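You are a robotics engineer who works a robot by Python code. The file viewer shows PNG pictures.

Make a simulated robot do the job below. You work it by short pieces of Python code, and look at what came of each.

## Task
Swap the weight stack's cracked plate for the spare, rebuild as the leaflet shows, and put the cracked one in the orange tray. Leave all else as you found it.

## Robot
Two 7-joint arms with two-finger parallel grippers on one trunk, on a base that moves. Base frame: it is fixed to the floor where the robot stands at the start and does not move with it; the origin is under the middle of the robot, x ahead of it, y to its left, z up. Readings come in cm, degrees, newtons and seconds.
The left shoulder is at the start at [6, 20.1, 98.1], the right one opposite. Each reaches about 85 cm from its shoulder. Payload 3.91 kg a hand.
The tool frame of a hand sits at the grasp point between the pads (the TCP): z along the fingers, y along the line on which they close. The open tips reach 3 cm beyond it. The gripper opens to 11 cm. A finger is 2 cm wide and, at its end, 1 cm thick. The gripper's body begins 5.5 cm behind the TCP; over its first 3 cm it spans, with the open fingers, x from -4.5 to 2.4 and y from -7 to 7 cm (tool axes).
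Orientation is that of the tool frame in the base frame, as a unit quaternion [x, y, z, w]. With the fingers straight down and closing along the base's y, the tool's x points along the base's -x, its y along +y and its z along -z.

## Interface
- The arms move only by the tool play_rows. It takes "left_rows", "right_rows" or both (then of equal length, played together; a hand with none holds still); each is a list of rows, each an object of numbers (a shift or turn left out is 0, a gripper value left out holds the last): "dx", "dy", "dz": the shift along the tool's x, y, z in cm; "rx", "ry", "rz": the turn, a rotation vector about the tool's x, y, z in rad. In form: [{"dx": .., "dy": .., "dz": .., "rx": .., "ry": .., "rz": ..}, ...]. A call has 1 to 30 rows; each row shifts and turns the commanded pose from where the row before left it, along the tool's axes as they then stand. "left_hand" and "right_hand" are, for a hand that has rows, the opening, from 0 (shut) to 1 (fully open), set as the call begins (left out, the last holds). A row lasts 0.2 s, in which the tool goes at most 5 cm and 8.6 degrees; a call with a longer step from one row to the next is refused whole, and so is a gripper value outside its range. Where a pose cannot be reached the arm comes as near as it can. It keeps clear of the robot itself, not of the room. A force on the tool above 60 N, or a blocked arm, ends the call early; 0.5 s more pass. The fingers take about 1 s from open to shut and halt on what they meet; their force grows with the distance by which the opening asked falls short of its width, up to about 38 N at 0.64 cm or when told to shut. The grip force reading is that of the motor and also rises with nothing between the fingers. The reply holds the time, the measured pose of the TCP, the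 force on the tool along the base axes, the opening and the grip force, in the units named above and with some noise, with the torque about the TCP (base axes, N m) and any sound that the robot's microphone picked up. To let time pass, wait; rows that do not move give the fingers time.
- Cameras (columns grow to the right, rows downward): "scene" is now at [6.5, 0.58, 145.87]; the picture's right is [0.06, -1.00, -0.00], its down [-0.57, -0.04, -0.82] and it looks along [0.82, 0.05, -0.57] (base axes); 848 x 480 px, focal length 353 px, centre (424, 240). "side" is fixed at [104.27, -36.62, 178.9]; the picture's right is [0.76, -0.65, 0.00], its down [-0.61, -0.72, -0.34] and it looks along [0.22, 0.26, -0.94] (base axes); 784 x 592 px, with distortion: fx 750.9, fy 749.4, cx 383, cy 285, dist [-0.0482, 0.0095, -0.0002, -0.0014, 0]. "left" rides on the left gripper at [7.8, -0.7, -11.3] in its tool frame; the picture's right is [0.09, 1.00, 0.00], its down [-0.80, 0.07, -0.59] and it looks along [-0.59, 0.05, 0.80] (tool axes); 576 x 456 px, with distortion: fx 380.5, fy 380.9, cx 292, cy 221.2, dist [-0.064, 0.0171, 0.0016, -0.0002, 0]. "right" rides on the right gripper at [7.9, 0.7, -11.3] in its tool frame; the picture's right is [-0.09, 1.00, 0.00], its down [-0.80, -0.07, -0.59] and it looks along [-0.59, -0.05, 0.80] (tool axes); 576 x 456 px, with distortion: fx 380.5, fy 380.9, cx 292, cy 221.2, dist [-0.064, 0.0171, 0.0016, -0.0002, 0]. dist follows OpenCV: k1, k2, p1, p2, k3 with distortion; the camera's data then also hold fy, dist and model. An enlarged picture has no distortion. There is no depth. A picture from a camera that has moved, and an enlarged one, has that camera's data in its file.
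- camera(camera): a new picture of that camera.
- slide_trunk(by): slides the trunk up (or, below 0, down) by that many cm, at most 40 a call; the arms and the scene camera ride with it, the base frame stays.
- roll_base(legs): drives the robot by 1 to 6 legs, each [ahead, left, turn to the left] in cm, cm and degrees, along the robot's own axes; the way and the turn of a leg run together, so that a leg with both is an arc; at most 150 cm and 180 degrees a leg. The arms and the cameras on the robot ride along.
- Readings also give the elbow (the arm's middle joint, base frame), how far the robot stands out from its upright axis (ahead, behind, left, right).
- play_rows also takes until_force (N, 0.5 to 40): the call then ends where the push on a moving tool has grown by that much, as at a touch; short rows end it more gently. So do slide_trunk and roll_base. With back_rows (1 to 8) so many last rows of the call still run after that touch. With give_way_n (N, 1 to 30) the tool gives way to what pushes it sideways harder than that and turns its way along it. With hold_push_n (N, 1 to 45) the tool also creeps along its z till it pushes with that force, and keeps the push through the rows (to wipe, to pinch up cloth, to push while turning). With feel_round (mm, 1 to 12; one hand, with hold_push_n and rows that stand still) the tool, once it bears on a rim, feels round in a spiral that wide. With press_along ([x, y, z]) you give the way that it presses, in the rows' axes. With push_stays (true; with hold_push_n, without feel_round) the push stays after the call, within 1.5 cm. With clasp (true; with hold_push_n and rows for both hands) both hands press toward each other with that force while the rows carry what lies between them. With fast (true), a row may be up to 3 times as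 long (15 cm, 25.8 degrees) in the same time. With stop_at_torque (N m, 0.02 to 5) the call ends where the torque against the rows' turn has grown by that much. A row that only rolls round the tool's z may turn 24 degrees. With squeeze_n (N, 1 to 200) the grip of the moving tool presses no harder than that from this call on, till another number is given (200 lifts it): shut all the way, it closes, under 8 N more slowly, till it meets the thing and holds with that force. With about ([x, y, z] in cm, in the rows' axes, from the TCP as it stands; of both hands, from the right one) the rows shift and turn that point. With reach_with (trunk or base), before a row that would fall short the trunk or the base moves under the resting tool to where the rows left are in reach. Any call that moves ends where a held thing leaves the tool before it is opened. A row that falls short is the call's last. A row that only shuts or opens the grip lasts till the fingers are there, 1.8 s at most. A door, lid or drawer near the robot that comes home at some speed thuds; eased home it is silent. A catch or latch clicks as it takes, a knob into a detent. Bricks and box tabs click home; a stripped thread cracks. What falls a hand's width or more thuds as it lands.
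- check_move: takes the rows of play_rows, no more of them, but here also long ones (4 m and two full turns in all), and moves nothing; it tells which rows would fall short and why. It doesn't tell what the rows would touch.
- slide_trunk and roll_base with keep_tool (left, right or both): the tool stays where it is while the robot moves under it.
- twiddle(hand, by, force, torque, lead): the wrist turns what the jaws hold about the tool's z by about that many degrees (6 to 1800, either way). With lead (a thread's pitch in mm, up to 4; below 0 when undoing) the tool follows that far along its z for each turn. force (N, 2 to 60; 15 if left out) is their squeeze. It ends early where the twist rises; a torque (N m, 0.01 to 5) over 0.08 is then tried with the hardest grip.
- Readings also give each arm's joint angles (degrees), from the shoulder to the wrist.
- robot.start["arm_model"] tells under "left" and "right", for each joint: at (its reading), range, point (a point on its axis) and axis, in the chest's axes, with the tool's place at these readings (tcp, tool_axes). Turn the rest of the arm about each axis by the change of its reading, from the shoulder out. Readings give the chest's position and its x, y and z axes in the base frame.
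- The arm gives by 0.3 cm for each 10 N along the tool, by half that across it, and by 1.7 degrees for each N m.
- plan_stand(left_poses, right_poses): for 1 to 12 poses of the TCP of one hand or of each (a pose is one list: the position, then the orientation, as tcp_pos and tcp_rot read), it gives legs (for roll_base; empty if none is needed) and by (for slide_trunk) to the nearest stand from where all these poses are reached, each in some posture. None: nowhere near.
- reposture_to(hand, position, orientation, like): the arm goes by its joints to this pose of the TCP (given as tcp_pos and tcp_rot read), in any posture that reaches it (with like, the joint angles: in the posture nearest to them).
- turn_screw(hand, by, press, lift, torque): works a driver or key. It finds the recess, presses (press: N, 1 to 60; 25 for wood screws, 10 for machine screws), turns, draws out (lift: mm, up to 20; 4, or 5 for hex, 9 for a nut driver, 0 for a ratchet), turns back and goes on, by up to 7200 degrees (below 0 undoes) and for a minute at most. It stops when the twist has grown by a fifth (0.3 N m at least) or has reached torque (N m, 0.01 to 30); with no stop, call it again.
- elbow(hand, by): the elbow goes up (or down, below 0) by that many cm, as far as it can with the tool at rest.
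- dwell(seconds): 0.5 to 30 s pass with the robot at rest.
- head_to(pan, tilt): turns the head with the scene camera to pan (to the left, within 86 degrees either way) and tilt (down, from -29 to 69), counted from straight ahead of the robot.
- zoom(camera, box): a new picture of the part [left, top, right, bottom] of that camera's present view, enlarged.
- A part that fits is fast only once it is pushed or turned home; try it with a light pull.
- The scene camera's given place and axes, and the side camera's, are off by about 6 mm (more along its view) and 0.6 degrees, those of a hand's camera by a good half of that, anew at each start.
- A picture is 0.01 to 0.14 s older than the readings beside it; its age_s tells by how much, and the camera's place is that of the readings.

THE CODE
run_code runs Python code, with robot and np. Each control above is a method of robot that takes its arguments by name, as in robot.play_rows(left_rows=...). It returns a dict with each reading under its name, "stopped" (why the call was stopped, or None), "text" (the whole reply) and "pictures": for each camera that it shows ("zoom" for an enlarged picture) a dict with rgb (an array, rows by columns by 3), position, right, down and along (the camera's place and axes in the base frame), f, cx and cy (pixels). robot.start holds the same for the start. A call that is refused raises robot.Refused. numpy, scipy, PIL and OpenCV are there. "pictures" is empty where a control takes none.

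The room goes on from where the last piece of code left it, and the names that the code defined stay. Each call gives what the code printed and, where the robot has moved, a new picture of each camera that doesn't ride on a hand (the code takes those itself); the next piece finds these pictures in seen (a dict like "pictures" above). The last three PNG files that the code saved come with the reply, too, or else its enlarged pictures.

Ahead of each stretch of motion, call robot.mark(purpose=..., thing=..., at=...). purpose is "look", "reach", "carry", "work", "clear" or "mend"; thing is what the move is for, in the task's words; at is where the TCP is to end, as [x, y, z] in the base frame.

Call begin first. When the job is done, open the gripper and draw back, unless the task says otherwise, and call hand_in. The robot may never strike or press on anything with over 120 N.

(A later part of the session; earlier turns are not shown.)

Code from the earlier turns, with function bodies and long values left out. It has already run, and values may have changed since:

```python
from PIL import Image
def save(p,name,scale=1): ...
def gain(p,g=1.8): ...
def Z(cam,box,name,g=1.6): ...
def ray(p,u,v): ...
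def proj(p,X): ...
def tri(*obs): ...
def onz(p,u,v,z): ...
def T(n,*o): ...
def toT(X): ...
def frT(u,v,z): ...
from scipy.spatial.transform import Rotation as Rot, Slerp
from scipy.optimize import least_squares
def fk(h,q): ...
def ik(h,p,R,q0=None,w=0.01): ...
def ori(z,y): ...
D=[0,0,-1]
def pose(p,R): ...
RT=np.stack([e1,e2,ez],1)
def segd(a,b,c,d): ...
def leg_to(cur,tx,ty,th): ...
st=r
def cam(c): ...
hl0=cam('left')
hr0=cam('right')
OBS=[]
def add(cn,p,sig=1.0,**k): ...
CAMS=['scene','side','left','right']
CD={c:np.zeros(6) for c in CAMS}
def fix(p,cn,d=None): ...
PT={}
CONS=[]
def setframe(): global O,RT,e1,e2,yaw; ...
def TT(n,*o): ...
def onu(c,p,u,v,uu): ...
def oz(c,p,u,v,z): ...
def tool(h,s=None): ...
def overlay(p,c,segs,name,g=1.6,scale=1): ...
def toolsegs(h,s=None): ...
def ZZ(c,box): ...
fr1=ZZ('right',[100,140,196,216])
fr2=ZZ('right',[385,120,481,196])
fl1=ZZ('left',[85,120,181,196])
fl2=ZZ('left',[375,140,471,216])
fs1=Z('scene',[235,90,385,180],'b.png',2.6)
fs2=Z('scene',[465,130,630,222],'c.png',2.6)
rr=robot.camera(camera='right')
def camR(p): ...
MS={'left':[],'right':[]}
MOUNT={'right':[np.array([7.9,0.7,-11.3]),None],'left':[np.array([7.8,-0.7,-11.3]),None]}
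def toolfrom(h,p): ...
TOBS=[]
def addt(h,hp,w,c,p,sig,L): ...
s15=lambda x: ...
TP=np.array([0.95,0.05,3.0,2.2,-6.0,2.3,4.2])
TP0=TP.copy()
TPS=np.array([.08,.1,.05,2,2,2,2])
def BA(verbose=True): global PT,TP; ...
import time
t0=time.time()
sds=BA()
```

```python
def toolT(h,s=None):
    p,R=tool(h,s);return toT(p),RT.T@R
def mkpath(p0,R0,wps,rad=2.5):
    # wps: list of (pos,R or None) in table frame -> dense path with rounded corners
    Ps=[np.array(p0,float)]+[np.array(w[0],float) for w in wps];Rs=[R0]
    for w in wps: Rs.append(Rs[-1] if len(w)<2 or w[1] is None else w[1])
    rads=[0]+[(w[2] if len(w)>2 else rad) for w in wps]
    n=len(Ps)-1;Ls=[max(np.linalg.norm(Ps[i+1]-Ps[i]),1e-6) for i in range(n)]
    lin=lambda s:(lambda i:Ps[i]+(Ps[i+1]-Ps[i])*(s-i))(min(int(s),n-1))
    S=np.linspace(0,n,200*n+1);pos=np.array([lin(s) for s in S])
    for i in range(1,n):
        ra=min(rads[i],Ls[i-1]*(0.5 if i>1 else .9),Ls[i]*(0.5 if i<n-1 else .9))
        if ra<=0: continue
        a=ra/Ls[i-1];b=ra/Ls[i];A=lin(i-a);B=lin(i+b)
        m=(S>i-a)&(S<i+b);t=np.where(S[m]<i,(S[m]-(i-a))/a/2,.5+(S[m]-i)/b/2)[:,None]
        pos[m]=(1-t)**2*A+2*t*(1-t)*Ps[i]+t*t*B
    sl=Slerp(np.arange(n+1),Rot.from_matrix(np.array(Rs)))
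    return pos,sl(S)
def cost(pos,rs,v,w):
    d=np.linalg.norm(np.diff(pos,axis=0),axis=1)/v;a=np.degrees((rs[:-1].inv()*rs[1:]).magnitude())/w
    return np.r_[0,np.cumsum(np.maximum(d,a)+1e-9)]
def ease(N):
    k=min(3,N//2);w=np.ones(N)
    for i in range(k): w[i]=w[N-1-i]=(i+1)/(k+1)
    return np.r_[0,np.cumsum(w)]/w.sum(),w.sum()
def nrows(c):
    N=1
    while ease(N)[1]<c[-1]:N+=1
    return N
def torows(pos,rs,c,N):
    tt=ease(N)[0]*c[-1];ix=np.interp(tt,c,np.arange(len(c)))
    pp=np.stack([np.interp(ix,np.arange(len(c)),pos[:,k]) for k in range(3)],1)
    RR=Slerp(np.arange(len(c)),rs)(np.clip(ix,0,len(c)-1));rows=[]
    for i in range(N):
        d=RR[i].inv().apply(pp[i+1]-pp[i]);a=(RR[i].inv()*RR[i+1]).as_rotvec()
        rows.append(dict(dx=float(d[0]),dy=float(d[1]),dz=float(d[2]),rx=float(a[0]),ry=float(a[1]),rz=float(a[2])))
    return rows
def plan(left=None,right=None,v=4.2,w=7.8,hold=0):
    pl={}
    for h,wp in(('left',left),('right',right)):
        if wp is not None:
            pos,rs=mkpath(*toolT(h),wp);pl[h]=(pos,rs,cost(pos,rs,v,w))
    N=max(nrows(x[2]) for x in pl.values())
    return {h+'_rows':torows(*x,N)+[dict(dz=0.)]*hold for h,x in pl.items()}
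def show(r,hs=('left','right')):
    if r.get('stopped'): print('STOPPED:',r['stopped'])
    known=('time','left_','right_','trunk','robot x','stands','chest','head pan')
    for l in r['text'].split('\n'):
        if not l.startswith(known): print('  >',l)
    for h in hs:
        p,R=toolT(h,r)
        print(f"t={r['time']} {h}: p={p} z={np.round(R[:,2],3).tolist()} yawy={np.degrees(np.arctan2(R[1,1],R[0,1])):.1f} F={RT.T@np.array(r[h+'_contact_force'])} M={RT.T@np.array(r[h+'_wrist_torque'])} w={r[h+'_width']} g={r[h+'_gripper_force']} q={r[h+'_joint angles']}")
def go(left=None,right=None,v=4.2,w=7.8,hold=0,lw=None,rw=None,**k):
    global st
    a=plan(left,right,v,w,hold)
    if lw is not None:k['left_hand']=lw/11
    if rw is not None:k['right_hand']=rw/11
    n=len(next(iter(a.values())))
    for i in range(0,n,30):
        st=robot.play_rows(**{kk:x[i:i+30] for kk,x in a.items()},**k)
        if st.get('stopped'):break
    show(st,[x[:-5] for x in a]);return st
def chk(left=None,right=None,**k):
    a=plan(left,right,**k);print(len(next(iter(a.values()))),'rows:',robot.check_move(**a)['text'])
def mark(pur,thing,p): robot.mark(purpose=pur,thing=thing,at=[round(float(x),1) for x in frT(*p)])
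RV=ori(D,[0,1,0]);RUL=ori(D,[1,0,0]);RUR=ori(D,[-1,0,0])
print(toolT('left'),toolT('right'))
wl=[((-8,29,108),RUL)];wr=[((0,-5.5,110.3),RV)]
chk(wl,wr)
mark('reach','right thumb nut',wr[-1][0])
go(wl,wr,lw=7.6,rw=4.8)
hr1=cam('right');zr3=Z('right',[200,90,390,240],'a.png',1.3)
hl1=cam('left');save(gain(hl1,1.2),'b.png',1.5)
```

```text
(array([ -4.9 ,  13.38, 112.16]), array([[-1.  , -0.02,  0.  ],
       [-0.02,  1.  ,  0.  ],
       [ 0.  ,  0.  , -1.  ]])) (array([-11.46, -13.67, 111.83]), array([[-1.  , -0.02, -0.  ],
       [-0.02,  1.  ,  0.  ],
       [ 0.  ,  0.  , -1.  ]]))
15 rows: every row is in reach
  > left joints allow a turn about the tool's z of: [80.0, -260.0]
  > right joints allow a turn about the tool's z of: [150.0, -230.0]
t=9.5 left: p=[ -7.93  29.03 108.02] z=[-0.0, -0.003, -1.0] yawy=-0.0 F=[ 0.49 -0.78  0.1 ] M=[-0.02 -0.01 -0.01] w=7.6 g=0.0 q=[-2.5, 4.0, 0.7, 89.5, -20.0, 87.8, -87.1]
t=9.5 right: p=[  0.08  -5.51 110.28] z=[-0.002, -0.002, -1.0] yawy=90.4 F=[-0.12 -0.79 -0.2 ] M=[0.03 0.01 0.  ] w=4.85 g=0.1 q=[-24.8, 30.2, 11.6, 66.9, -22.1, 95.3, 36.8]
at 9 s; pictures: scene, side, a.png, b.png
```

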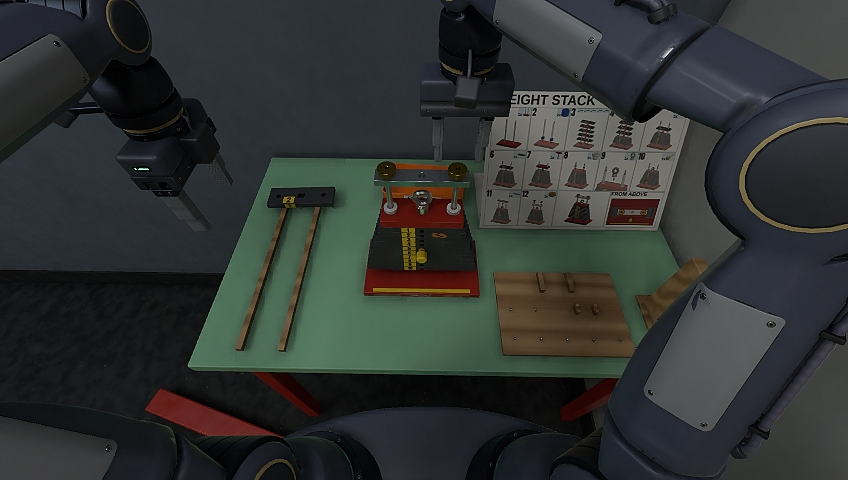

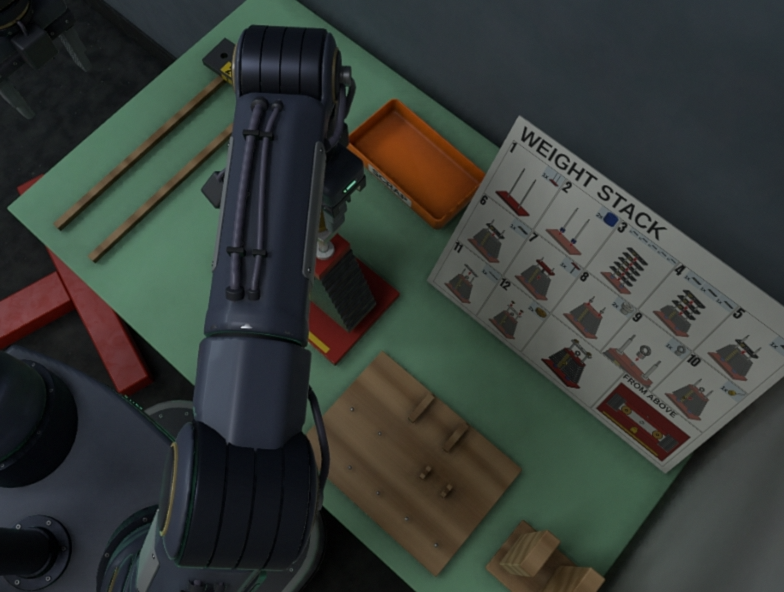

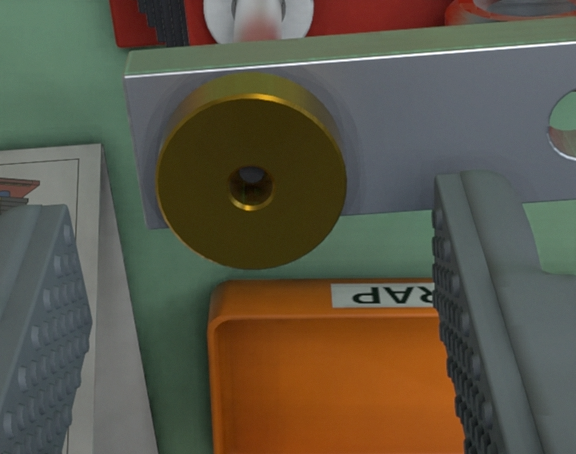

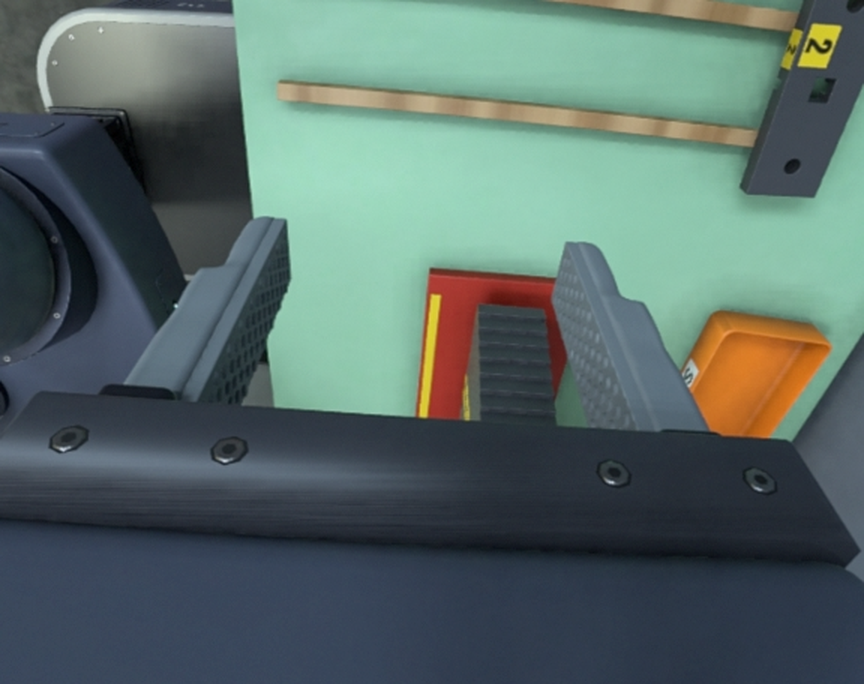

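```python
def circ(c,r,n=(0,0,1),N=40):
    n=np.array(n,float);a=np.cross(n,[0.3,0.5,0.8]);a/=np.linalg.norm(a);b=np.cross(n,a)
    return [frT(*(np.array(c)+r*(a*np.cos(t)+b*np.sin(t)))) for t in np.linspace(0,2*np.pi,N)]
def rect(u0,u1,v0,v1,z): return [frT(u0,v0,z),frT(u1,v0,z),frT(u1,v1,z),frT(u0,v1,z),frT(u0,v0,z)]
RED=(255,0,0);CY=(0,255,255);MG=(255,0,255)
segs=[(circ((0,s*5.5,105.1),1.5),RED) for s in(1,-1)]+[(circ((0,s*5.5,105.1),.35),RED) for s in(1,-1)]+[(rect(-1.35,1.35,-7.5,7.5,103.6),CY),(rect(-6.62,-5.85,-10.04,10.04,77.25),RED),(rect(-2.7,2.7,-7.25,7.25,95.4),CY)]
zr4=ZZ('right',[180,0,500,250])
overlay(zr4,'right',segs,'a.png',1.3,2)
p=Z('scene',[478,88,692,232],'b.png',2.0)
zl3=Z('left',[270,0,576,290],'c.png',1.2)
```

```text
at 9 s; pictures: a.png, b.png, c.png
```

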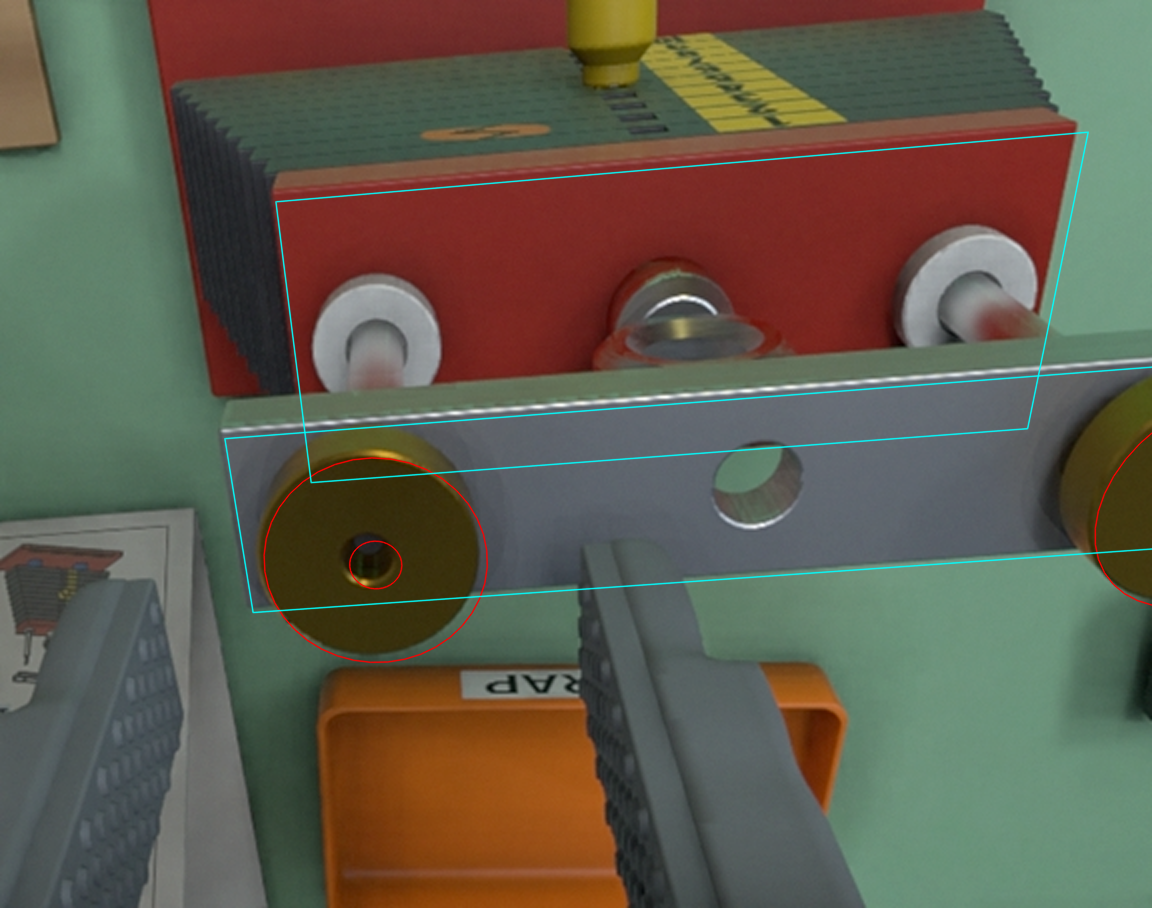

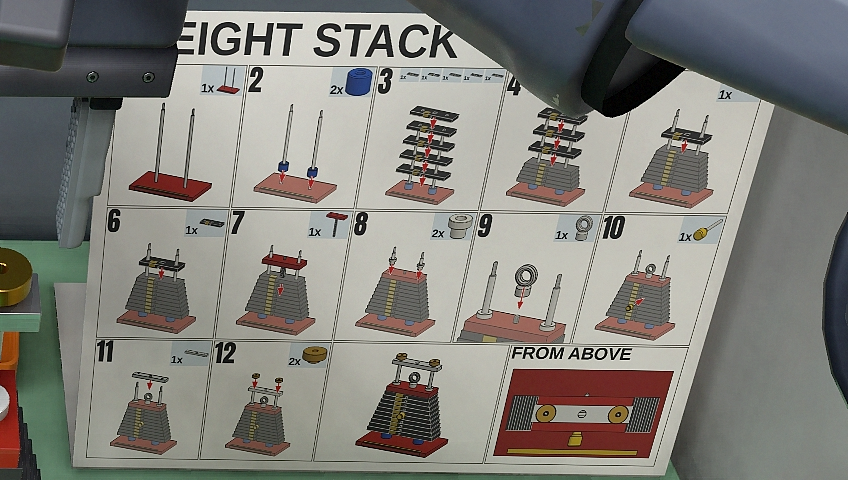

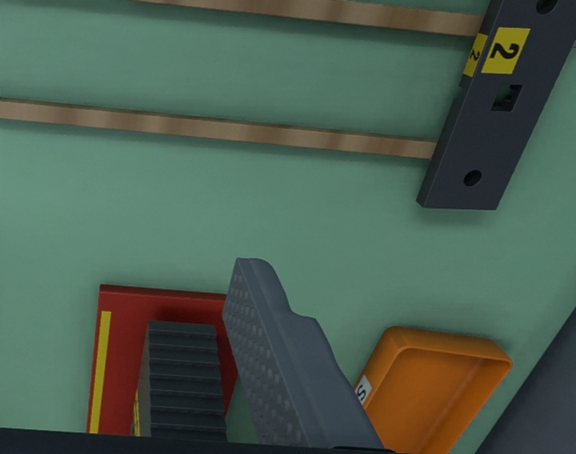

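```python
h2=lambda x:(x+.5)/2-.5
add('right',zr3,1.0,nutR=(251,188))
add('right',zr4,0.7,bar=(h2(757),h2(485)),labL=(h2(847),h2(122)),labR=(h2(717),h2(131)))
add('left',zl3,1.0,hR=(472,178),l1=(531,29),l2=(512,73),l3=(482,71),l4=(499,27),sFL=(102,311),sBL=(111,311),spBR=(496,209))
sds=BA();setframe()
for n in ['nutL','nutR','bar','pin','hL','hR','peg1','sFL','labL']: print(n,PT[n],toT(PT[n]),sds[n])
def mountstat(h,p):
    t,R=tool(h);MS[h].append((R.T@(p['position']-t),R.T@camR(p)));print(h,'mount',MS[h][-1][0],np.degrees(Rot.from_matrix(MS[h][-1][1]@MOUNT[h][1].T).as_rotvec()))
mountstat('right',hr1);mountstat('left',hl1)
print(toolT('right')[0],toT(toolfrom('right',hr1)[0]))
```

```text
rms 0.48930966830491596 TP [ 0.96  0.1   2.99  2.34 -6.44  2.53  4.61]
  big ('spBR', 'side') [ 0.2  -2.85]
scene [-0.34 -0.33  0.88  0.36  0.47  0.21] [0.07 0.09 0.08 0.08 0.07 0.07]
side [-0.2   0.09 -0.33  0.18 -0.15  0.26] [0.2  0.14 0.13 0.09 0.12 0.09]
left [ 0.4  -0.18 -0.23 -0.16 -0.12 -0.05] [0.02 0.04 0.07 0.09 0.07 0.06]
right [ 0.28 -0.02  0.12  0.11  0.16 -0.05] [0.02 0.04 0.07 0.11 0.08 0.07]
O [120.01   0.06   0.  ] yaw 8.539690192336549
nutL [119.2    5.51 105.06] [  0.     5.52 105.06] [0.08 0.05 0.1 ]
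nutR [120.83  -5.4  105.09] [ -0.    -5.51 105.09] [0.07 0.03 0.1 ]
bar [120.01   0.05 103.59] [ -0.    -0.   103.59] [0.05 0.03 0.09]
pin [114.84  -0.77  87.09] [-5.24 -0.04 87.09] [0.07 0.05 0.13]
hL [133.33  38.25  78.31] [18.84 35.79 78.31] [0.15 0.14 0.22]
hR [135.51  27.41  78.38] [19.38 24.75 78.38] [0.09 0.06 0.14]
peg1 [112.7  -19.28  77.12] [-10.1  -18.04  77.12] [0.09 0.06 0.15]
sFL [112.     8.98  77.22] [-6.6  10.02 77.22] [0.06 0.05 0.11]
labL [116.73   3.23  93.55] [-2.77  3.63 93.55] [0.05 0.04 0.1 ]
right mount [  8.02   0.76 -11.17] [0.03 0.04 0.05]
left mount [  7.95  -0.67 -11.21] [ 0.01 -0.06  0.08]
[  0.05  -5.49 110.28] [ -0.08  -5.45 110.15]
at 9 s; pictures: none, as the robot has not moved
```

```python
for i in range(3):
    r=robot.camera(camera='right');print(r['taken'],r['pictures']['right']['position'].tolist(),r['pictures']['right']['along'].tolist())
for i in range(3):
    st=robot.dwell(seconds=0.5);print(st['right_tcp_pos'],st['right_tcp_rot'],st['left_tcp_pos'],st['robot x, y, heading'],st['chest position'])
    p=cam('right');print(p['position'].tolist());mountstat('right',p);mountstat('left',cam('left'))
```

```text
[112.86, -5.84, 121.47] [0.5909, 0.0373, -0.8059]
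 [112.86, -5.84, 121.47] [0.5909, 0.0373, -0.8059]
 [112.86, -5.84, 121.47] [0.5909, 0.0373, -0.8059]
[120.88, -5.37, 110.27] [-0.078, 0.997, -0.001, -0.001] [107.82, 27.6, 108.02] [73.49, -8.63, 9.7] [73.94, -8.11, 98.07]
[112.87, -5.83, 121.46]
right mount [  8.01   0.77 -11.17] [0.04 0.06 0.05]
left mount [  7.92  -0.67 -11.23] [0.01 0.1  0.07]
[120.89, -5.36, 110.27] [-0.078, 0.997, -0.001, -0.001] [107.82, 27.6, 108.02] [73.49, -8.63, 9.7] [73.94, -8.11, 98.07]
[112.87, -5.82, 121.46]
right mount [  8.02   0.77 -11.17] [0.04 0.07 0.05]
left mount [  7.92  -0.67 -11.23] [0.01 0.1  0.07]
[120.88, -5.36, 110.27] [-0.078, 0.997, -0.001, -0.001] [107.82, 27.6, 108.02] [73.48, -8.63, 9.7] [73.94, -8.11, 98.07]
[112.87, -5.83, 121.46]
right mount [  8.01   0.76 -11.17] [0.04 0.06 0.05]
left mount [  7.92  -0.67 -11.23] [0.01 0.1  0.07]
at 11 s; pictures: scene, side
```

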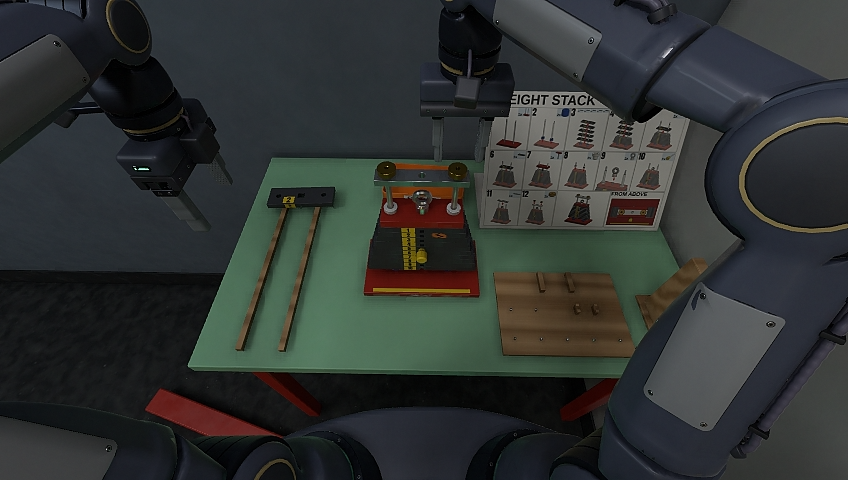

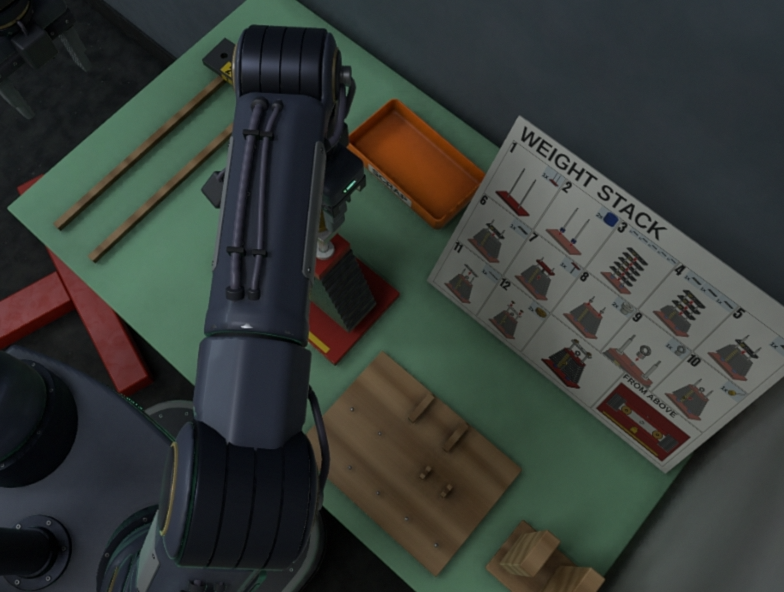

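```python
def toolT(h,s=None):
    if s is None:
        p,R=toolfrom(h,cam(h))
    else: p,R=tool(h,s)
    return toT(p),RT.T@R
_show=show
def show(r,hs=('left','right')):
    _show(r,hs)
    for h in hs:
        p,R=toolT(h);print(f'    cam-pose {h}: p={p} z={np.round(R[:,2],3).tolist()} yawy={np.degrees(np.arctan2(R[1,1],R[0,1])):.1f}')
def grip(h,width,n=2,**k):
    global st
    st=robot.play_rows(**{h+'_rows':[dict(dz=0.)]*n,h+'_hand':width/11},**k);show(st,[h]);return st
mark('reach','right thumb nut',(0,-5.51,106.85))
go(right=[((0,-5.51,106.85),RV)],v=2.5)
grip('right',0,n=3,squeeze_n=15)
zr5=Z('right',[200,130,390,280],'a.png',1.5)
p=Z('scene',[420,140,500,190],'b.png',2.0)
```

```text
> right joints allow a turn about the tool's z of: [150.0, -230.0]
t=12.1 right: p=[  0.1   -5.44 106.96] z=[0.004, -0.002, -1.0] yawy=89.8 F=[-0.85 -0.28  0.8 ] M=[-0.    0.05  0.02] w=4.85 g=0.0 q=[-23.6, 30.0, 11.1, 72.9, -22.3, 89.1, 37.9]
    cam-pose right: p=[  0.04  -5.39 107.05] z=[0.005, -0.003, -1.0] yawy=90.0
  > right joints allow a turn about the tool's z of: [150.0, -230.0]
t=14.3 right: p=[  0.14  -5.47 106.95] z=[-0.0, -0.002, -1.0] yawy=89.7 F=[-0.74 -4.24  0.7 ] M=[-0.01 -0.01  0.03] w=2.94 g=13.6 q=[-23.5, 30.2, 11.0, 72.5, -22.2, 89.5, 37.8]
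    cam-pose right: p=[  0.12  -5.5  107.07] z=[-0.002, -0.004, -1.0] yawy=89.8
at 14 s; pictures: scene, side, a.png, b.png
```

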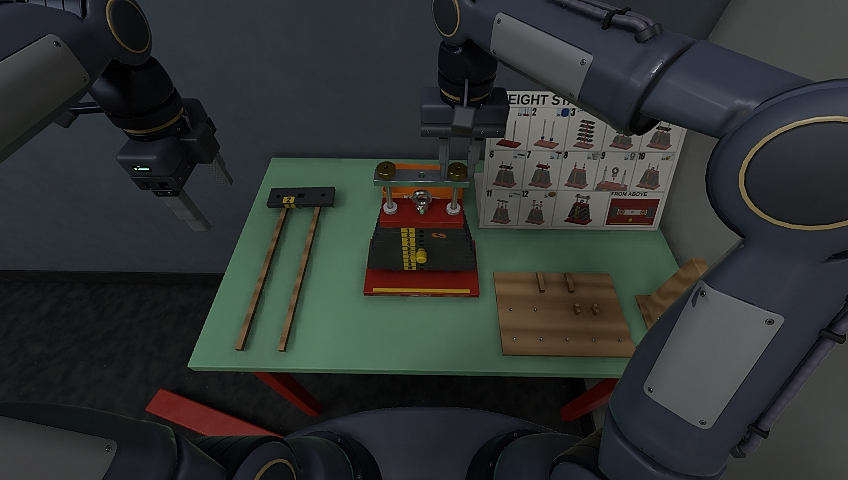

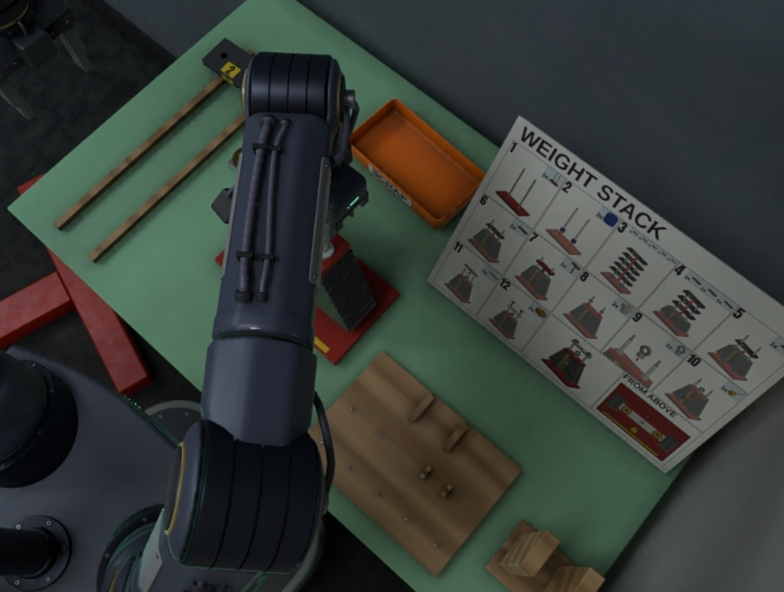

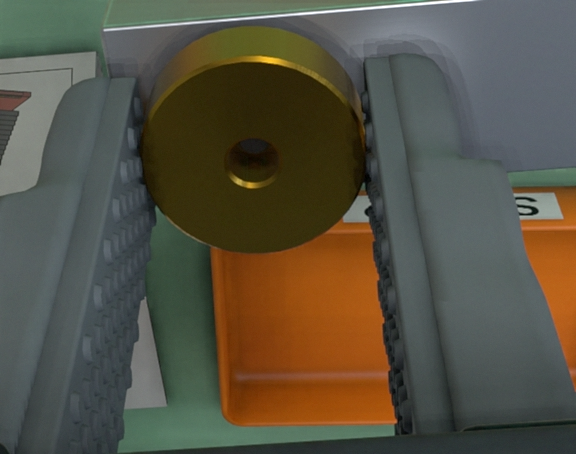

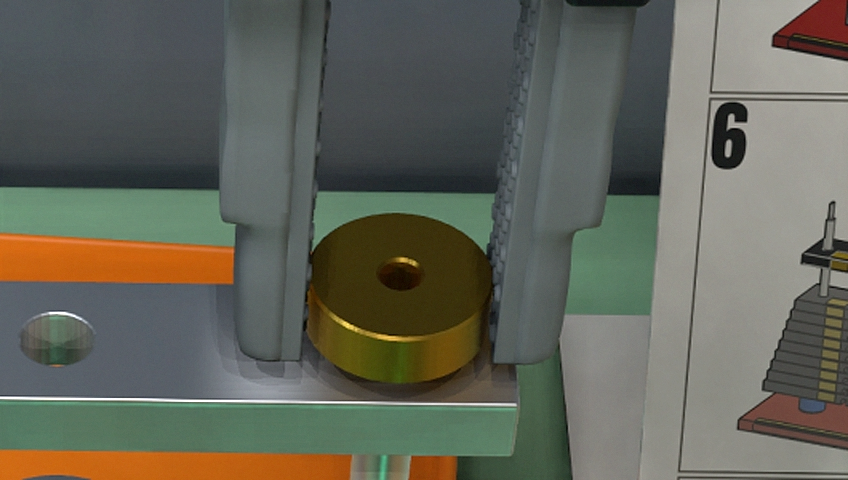

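```python
mark('work','right thumb nut',(0,-5.51,108.5))
st=robot.play_rows(right_rows=[dict(dx=0.04,dy=-0.04,dz=-0.15)]+[dict(dz=-0.15)]*3+[dict(dz=-0.3)]*3,until_force=10,squeeze_n=30);show(st,['right'])
p=Z('scene',[420,135,500,190],'b.png',2.0)
```

```text
STOPPED: stopped in row 4 (right hand): the force on the tool changed by as much as was asked; the commanded pose now lies on the row's line, as far along as the tool got
  > right joints allow a turn about the tool's z of: [150.0, -230.0]
  > stopped in row 4 (right hand): the force on the tool changed by as much as was asked; the commanded pose now lies on the row's line, as far along as the tool got
t=15.7 right: p=[  0.12  -5.47 106.96] z=[0.004, -0.0, -1.0] yawy=89.7 F=[ 0.15 -0.33 -0.2 ] M=[-0.06 -0.01 -0.01] w=2.94 g=28.8 q=[-23.6, 29.9, 11.0, 73.0, -22.2, 89.0, 37.8]
    cam-pose right: p=[  0.14  -5.54 107.  ] z=[0.006, 0.001, -1.0] yawy=89.8
at 16 s; pictures: scene, side, b.png
```

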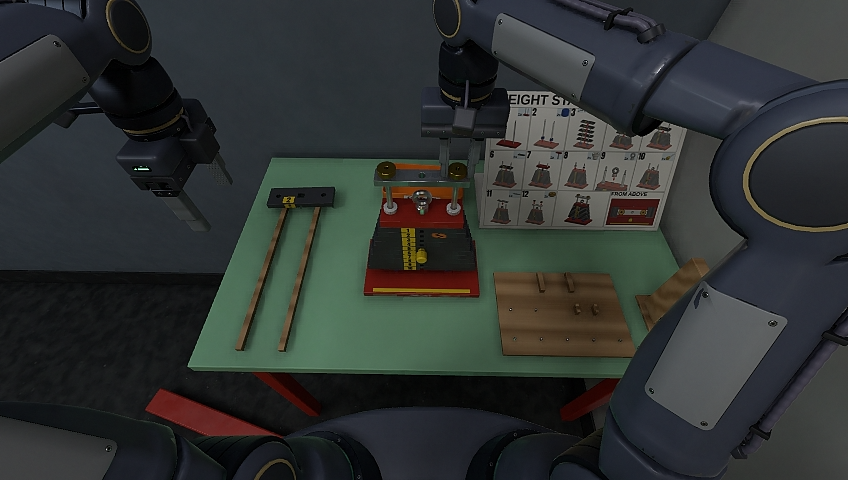

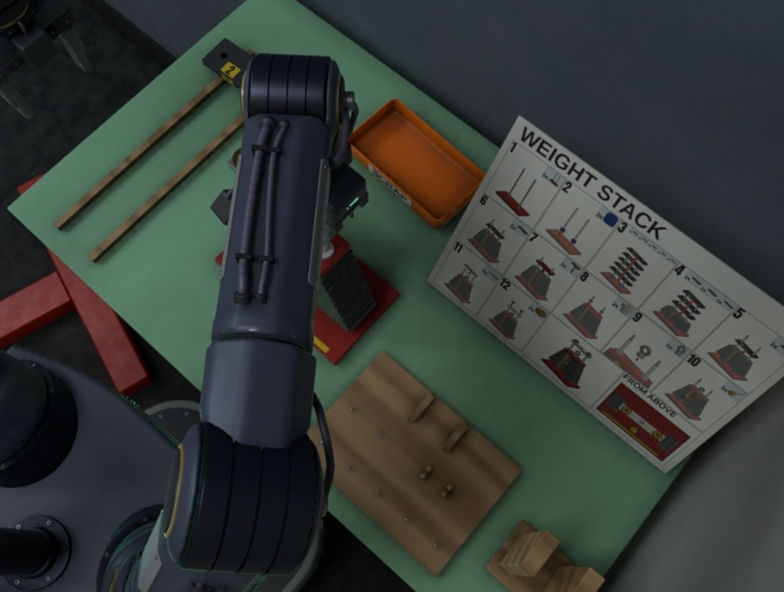

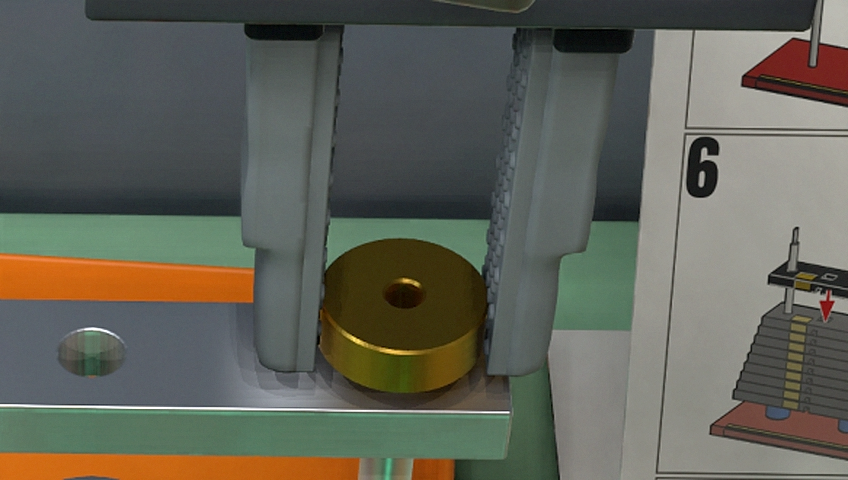

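```python
mark('work','right thumb nut',(0,-5.51,107.2))
st=robot.twiddle(hand='right',by=-360,force=20,torque=0.5,lead=-1.0);show(st,['right'])
pN=Z('scene',[420,135,500,190],'b.png',2.0)
zz=Z('right',[200,130,390,280],'a.png',1.5)
```

```text
> fingers rolled: -360.0
  > strokes: 3
t=38.3 right: p=[  0.    -5.69 107.06] z=[-0.004, 0.002, -1.0] yawy=-90.5 F=[-0.02 -0.81  0.5 ] M=[ 0.02 -0.02  0.05] w=4.52 g=0.1 q=[-6.9, 34.0, 39.0, 72.8, -34.9, 94.5, -132.9]
    cam-pose right: p=[ -0.22  -5.48 107.07] z=[-0.003, 0.003, -1.0] yawy=-90.6
at 38 s; pictures: scene, side, b.png, a.png
```

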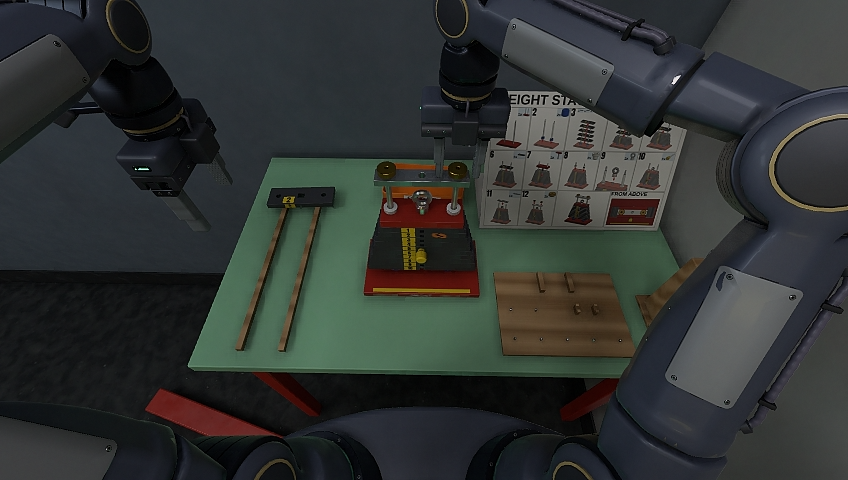

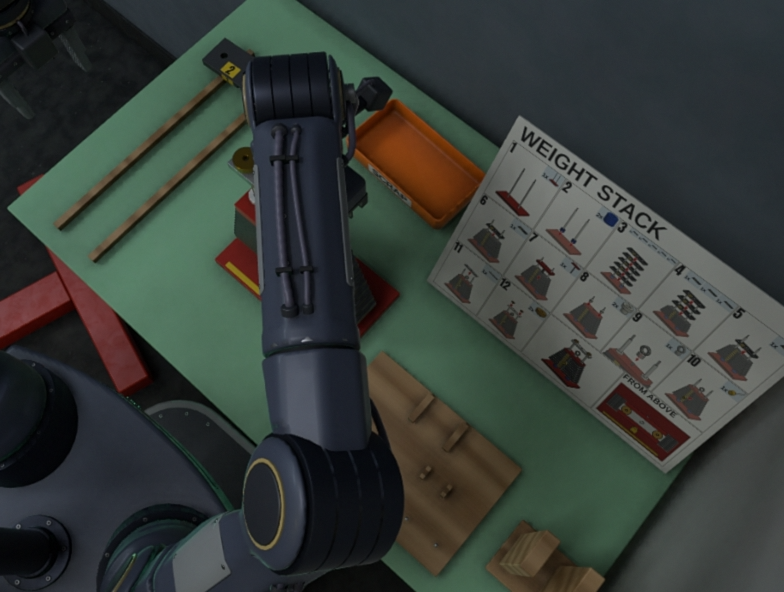

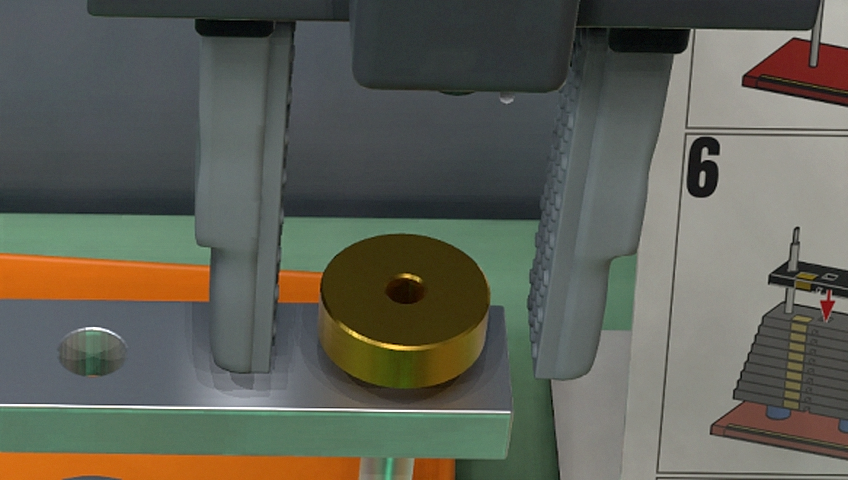

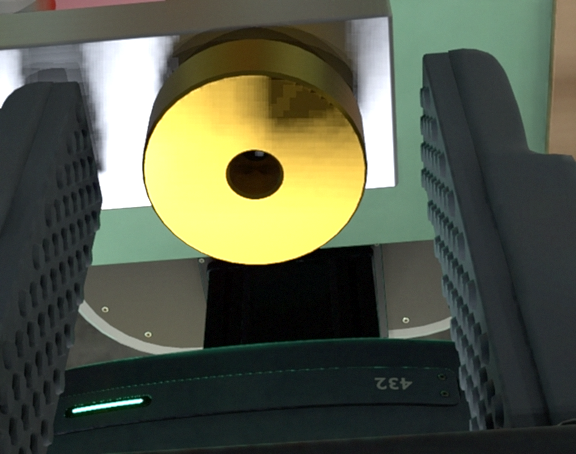

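```python
print(oz('right',zr5,251,163,105.09),oz('right',zz,255,174,105.19))
zr6=ZZ('right',[0,0,400,290]);overlay(zr6,'right',segs,'a.png',1.3,2)
```

```text
[  0.04  -5.56 105.09] [ -0.27  -5.47 105.19]
at 38 s; pictures: a.png
```

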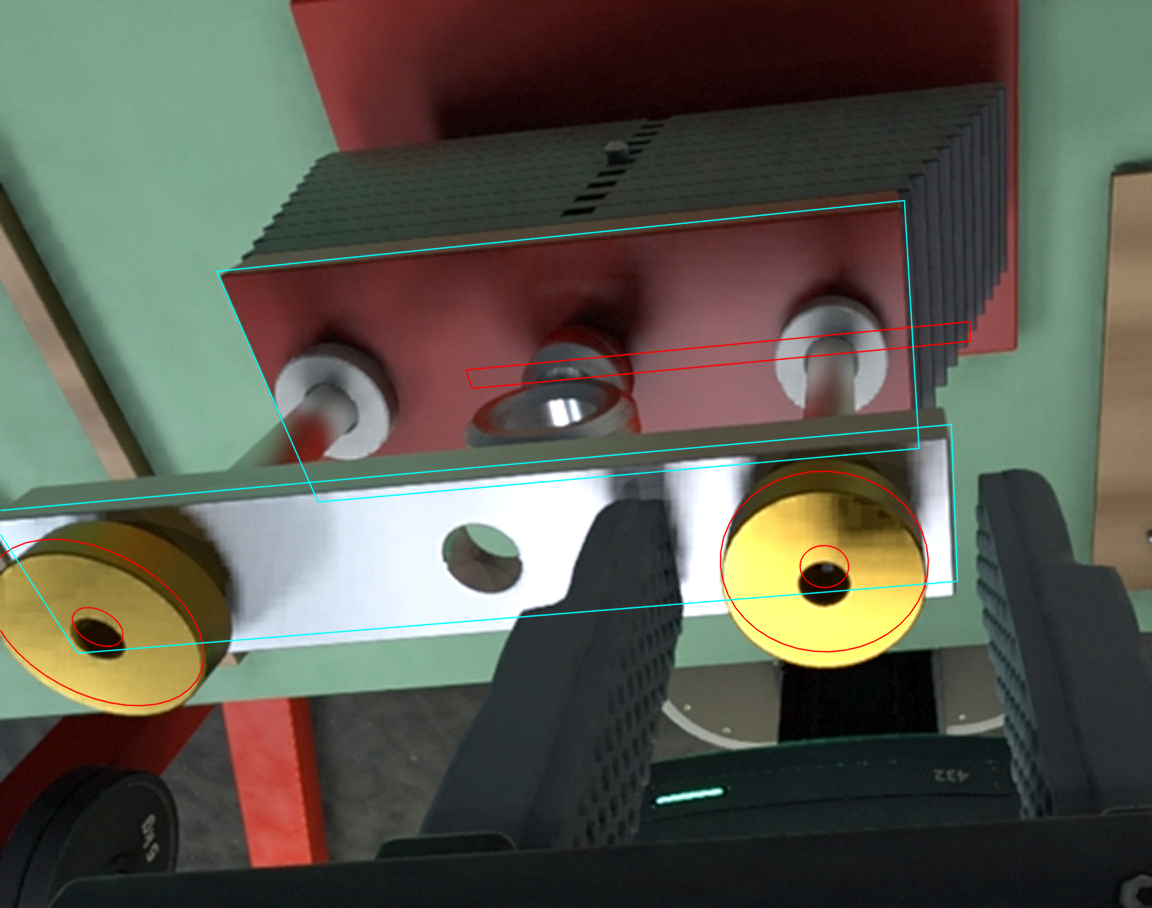

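```python
add('right',zr6,0.7,bar=(h2(482),h2(558)),nutL=(h2(97),h2(638)))
add('right',zr5,1.5,nutR=(251,163))
sds=BA();setframe()
for n in ['nutL','nutR','bar','pin','hL','hR','peg1','sFL','labL']: print(n,PT[n],toT(PT[n]),sds[n])
print(oz('right',zr5,251,163,PT['nutR'][2]),oz('right',zz,255,174,PT['nutR'][2]+.1),toolT('right')[0])
```

```text
rms 0.4874770300269482 TP [ 0.97  0.12  2.99  2.37 -6.48  2.53  4.61]
  big ('spBR', 'side') [ 0.22 -2.8 ]
scene [-0.35 -0.28  0.85  0.41  0.48  0.21] [0.07 0.09 0.08 0.08 0.07 0.07]
side [-0.38  0.15 -0.37  0.22 -0.06  0.23] [0.19 0.13 0.13 0.08 0.11 0.09]
left [ 0.4  -0.19 -0.29 -0.23 -0.13 -0.04] [0.02 0.04 0.06 0.09 0.07 0.06]
right [ 0.27 -0.03  0.07  0.08  0.18 -0.05] [0.02 0.04 0.06 0.11 0.07 0.07]
O [119.94   0.04   0.  ] yaw 8.557602520628409
nutL [119.11   5.49 105.19] [ -0.01   5.51 105.19] [0.04 0.04 0.07]
nutR [120.76  -5.4  105.19] [  0.01  -5.51 105.19] [0.05 0.03 0.09]
bar [119.94   0.04 103.7 ] [ -0.    -0.01 103.7 ] [0.04 0.02 0.07]
pin [114.81  -0.77  87.18] [-5.19 -0.05 87.18] [0.06 0.04 0.13]
hL [133.3   38.21  78.42] [18.89 35.75 78.42] [0.15 0.14 0.21]
hR [135.48  27.38  78.49] [19.44 24.72 78.49] [0.09 0.06 0.13]
peg1 [112.68 -19.28  77.21] [-10.05 -18.03  77.21] [0.08 0.06 0.14]
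sFL [111.98   8.97  77.31] [-6.53 10.01 77.31] [0.06 0.04 0.1 ]
labL [116.69   3.22  93.64] [-2.74  3.62 93.64] [0.04 0.03 0.09]
[  0.05  -5.55 105.19] [ -0.13  -5.48 105.29] [ -0.14  -5.48 107.07]
at 38 s; pictures: none, as the robot has not moved
```

```python
mark('work','right thumb nut',(0,-5.51,107.7))
st=robot.twiddle(hand='right',by=-1800,force=20,torque=0.5,lead=-1.0);show(st,['right'])
pN=Z('scene',[420,135,500,190],'b.png',2.0)
zz=Z('right',[200,130,390,280],'a.png',1.5)
```

```text
> fingers rolled: -930.0
  > strokes: 6
t=109.1 right: p=[  0.02  -5.58 107.53] z=[-0.004, -0.003, -1.0] yawy=-60.3 F=[ 0.38 -0.16  0.8 ] M=[ 0.01 -0.04 -0.05] w=4.52 g=0.0 q=[-8.5, 33.5, 36.8, 72.1, -33.9, 94.7, -164.0]
    cam-pose right: p=[ -0.08  -5.52 107.51] z=[-0.003, -0.001, -1.0] yawy=-60.2
at 109 s; pictures: scene, side, b.png, a.png
```

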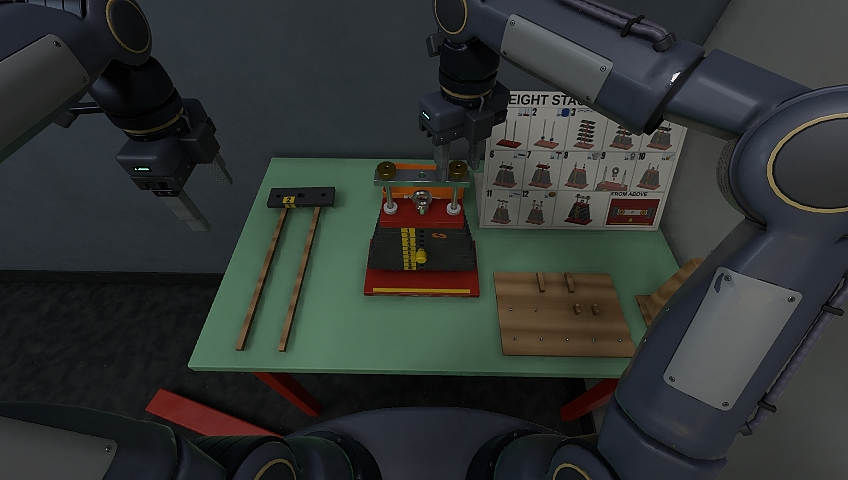

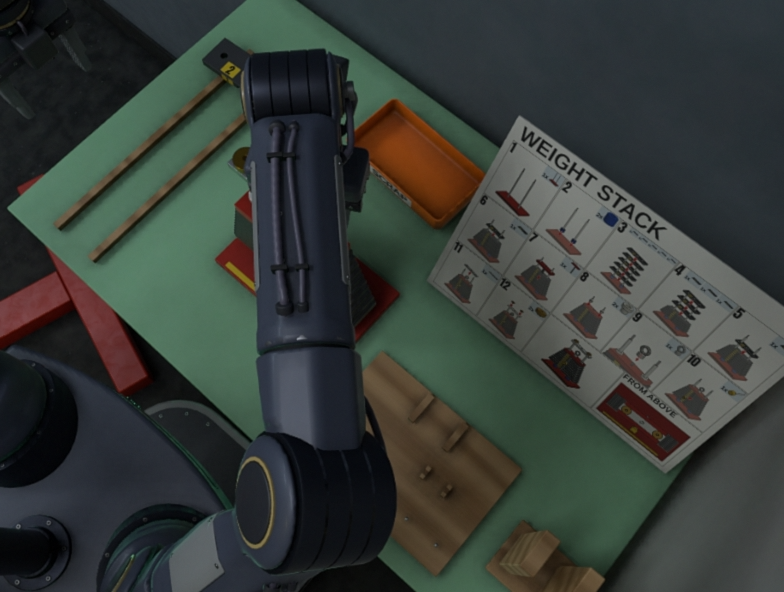

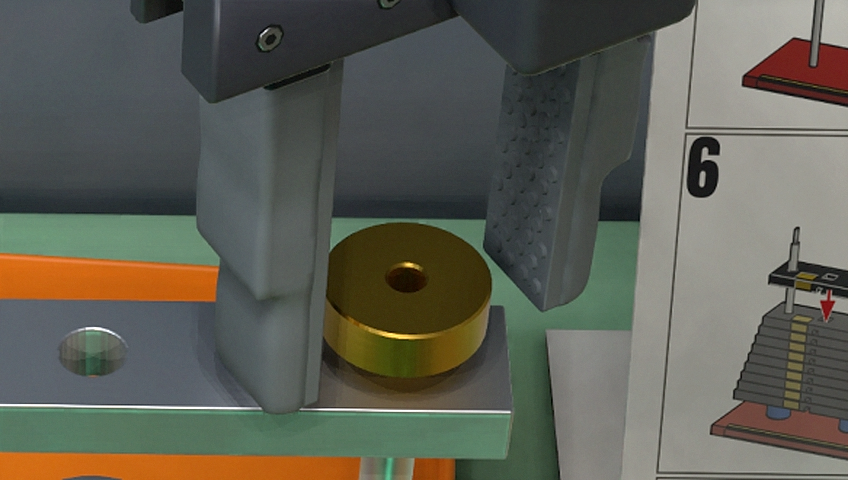

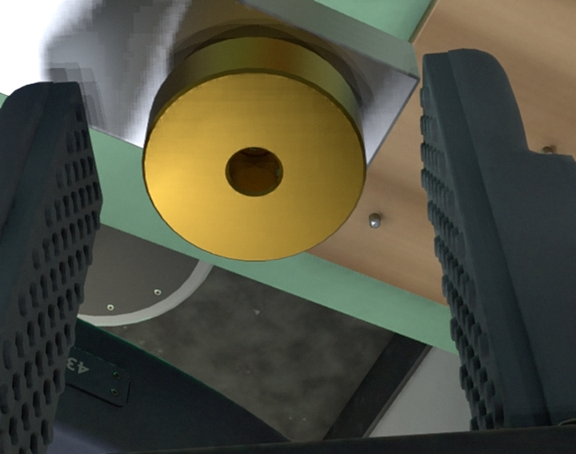

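```python
print(onu('scene',pN,406,277,0))
st=robot.twiddle(hand='right',by=-1800,force=20,torque=0.5,lead=-1.0);show(st,['right'])
pN=Z('scene',[420,135,500,190],'b.png',2.0)
zz=Z('right',[200,130,390,280],'a.png',1.5)
```

```text
[ -0.    -5.48 105.56]
STOPPED: it has come off its thread and is still held
  > fingers rolled: -350.0
  > strokes: 3
  > stopped: it has come off its thread and is still held
t=140.0 right: p=[  0.01  -5.68 107.99] z=[0.003, -0.006, -1.0] yawy=-69.7 F=[-0.05  0.31 -0.5 ] M=[-0.01 -0.01  0.02] w=2.92 g=18.3 q=[-10.5, 32.7, 33.9, 71.3, -32.8, 95.0, -155.5]
    cam-pose right: p=[ -0.1   -5.58 108.04] z=[0.002, -0.008, -1.0] yawy=-69.8
at 140 s; pictures: scene, side, b.png, a.png
```

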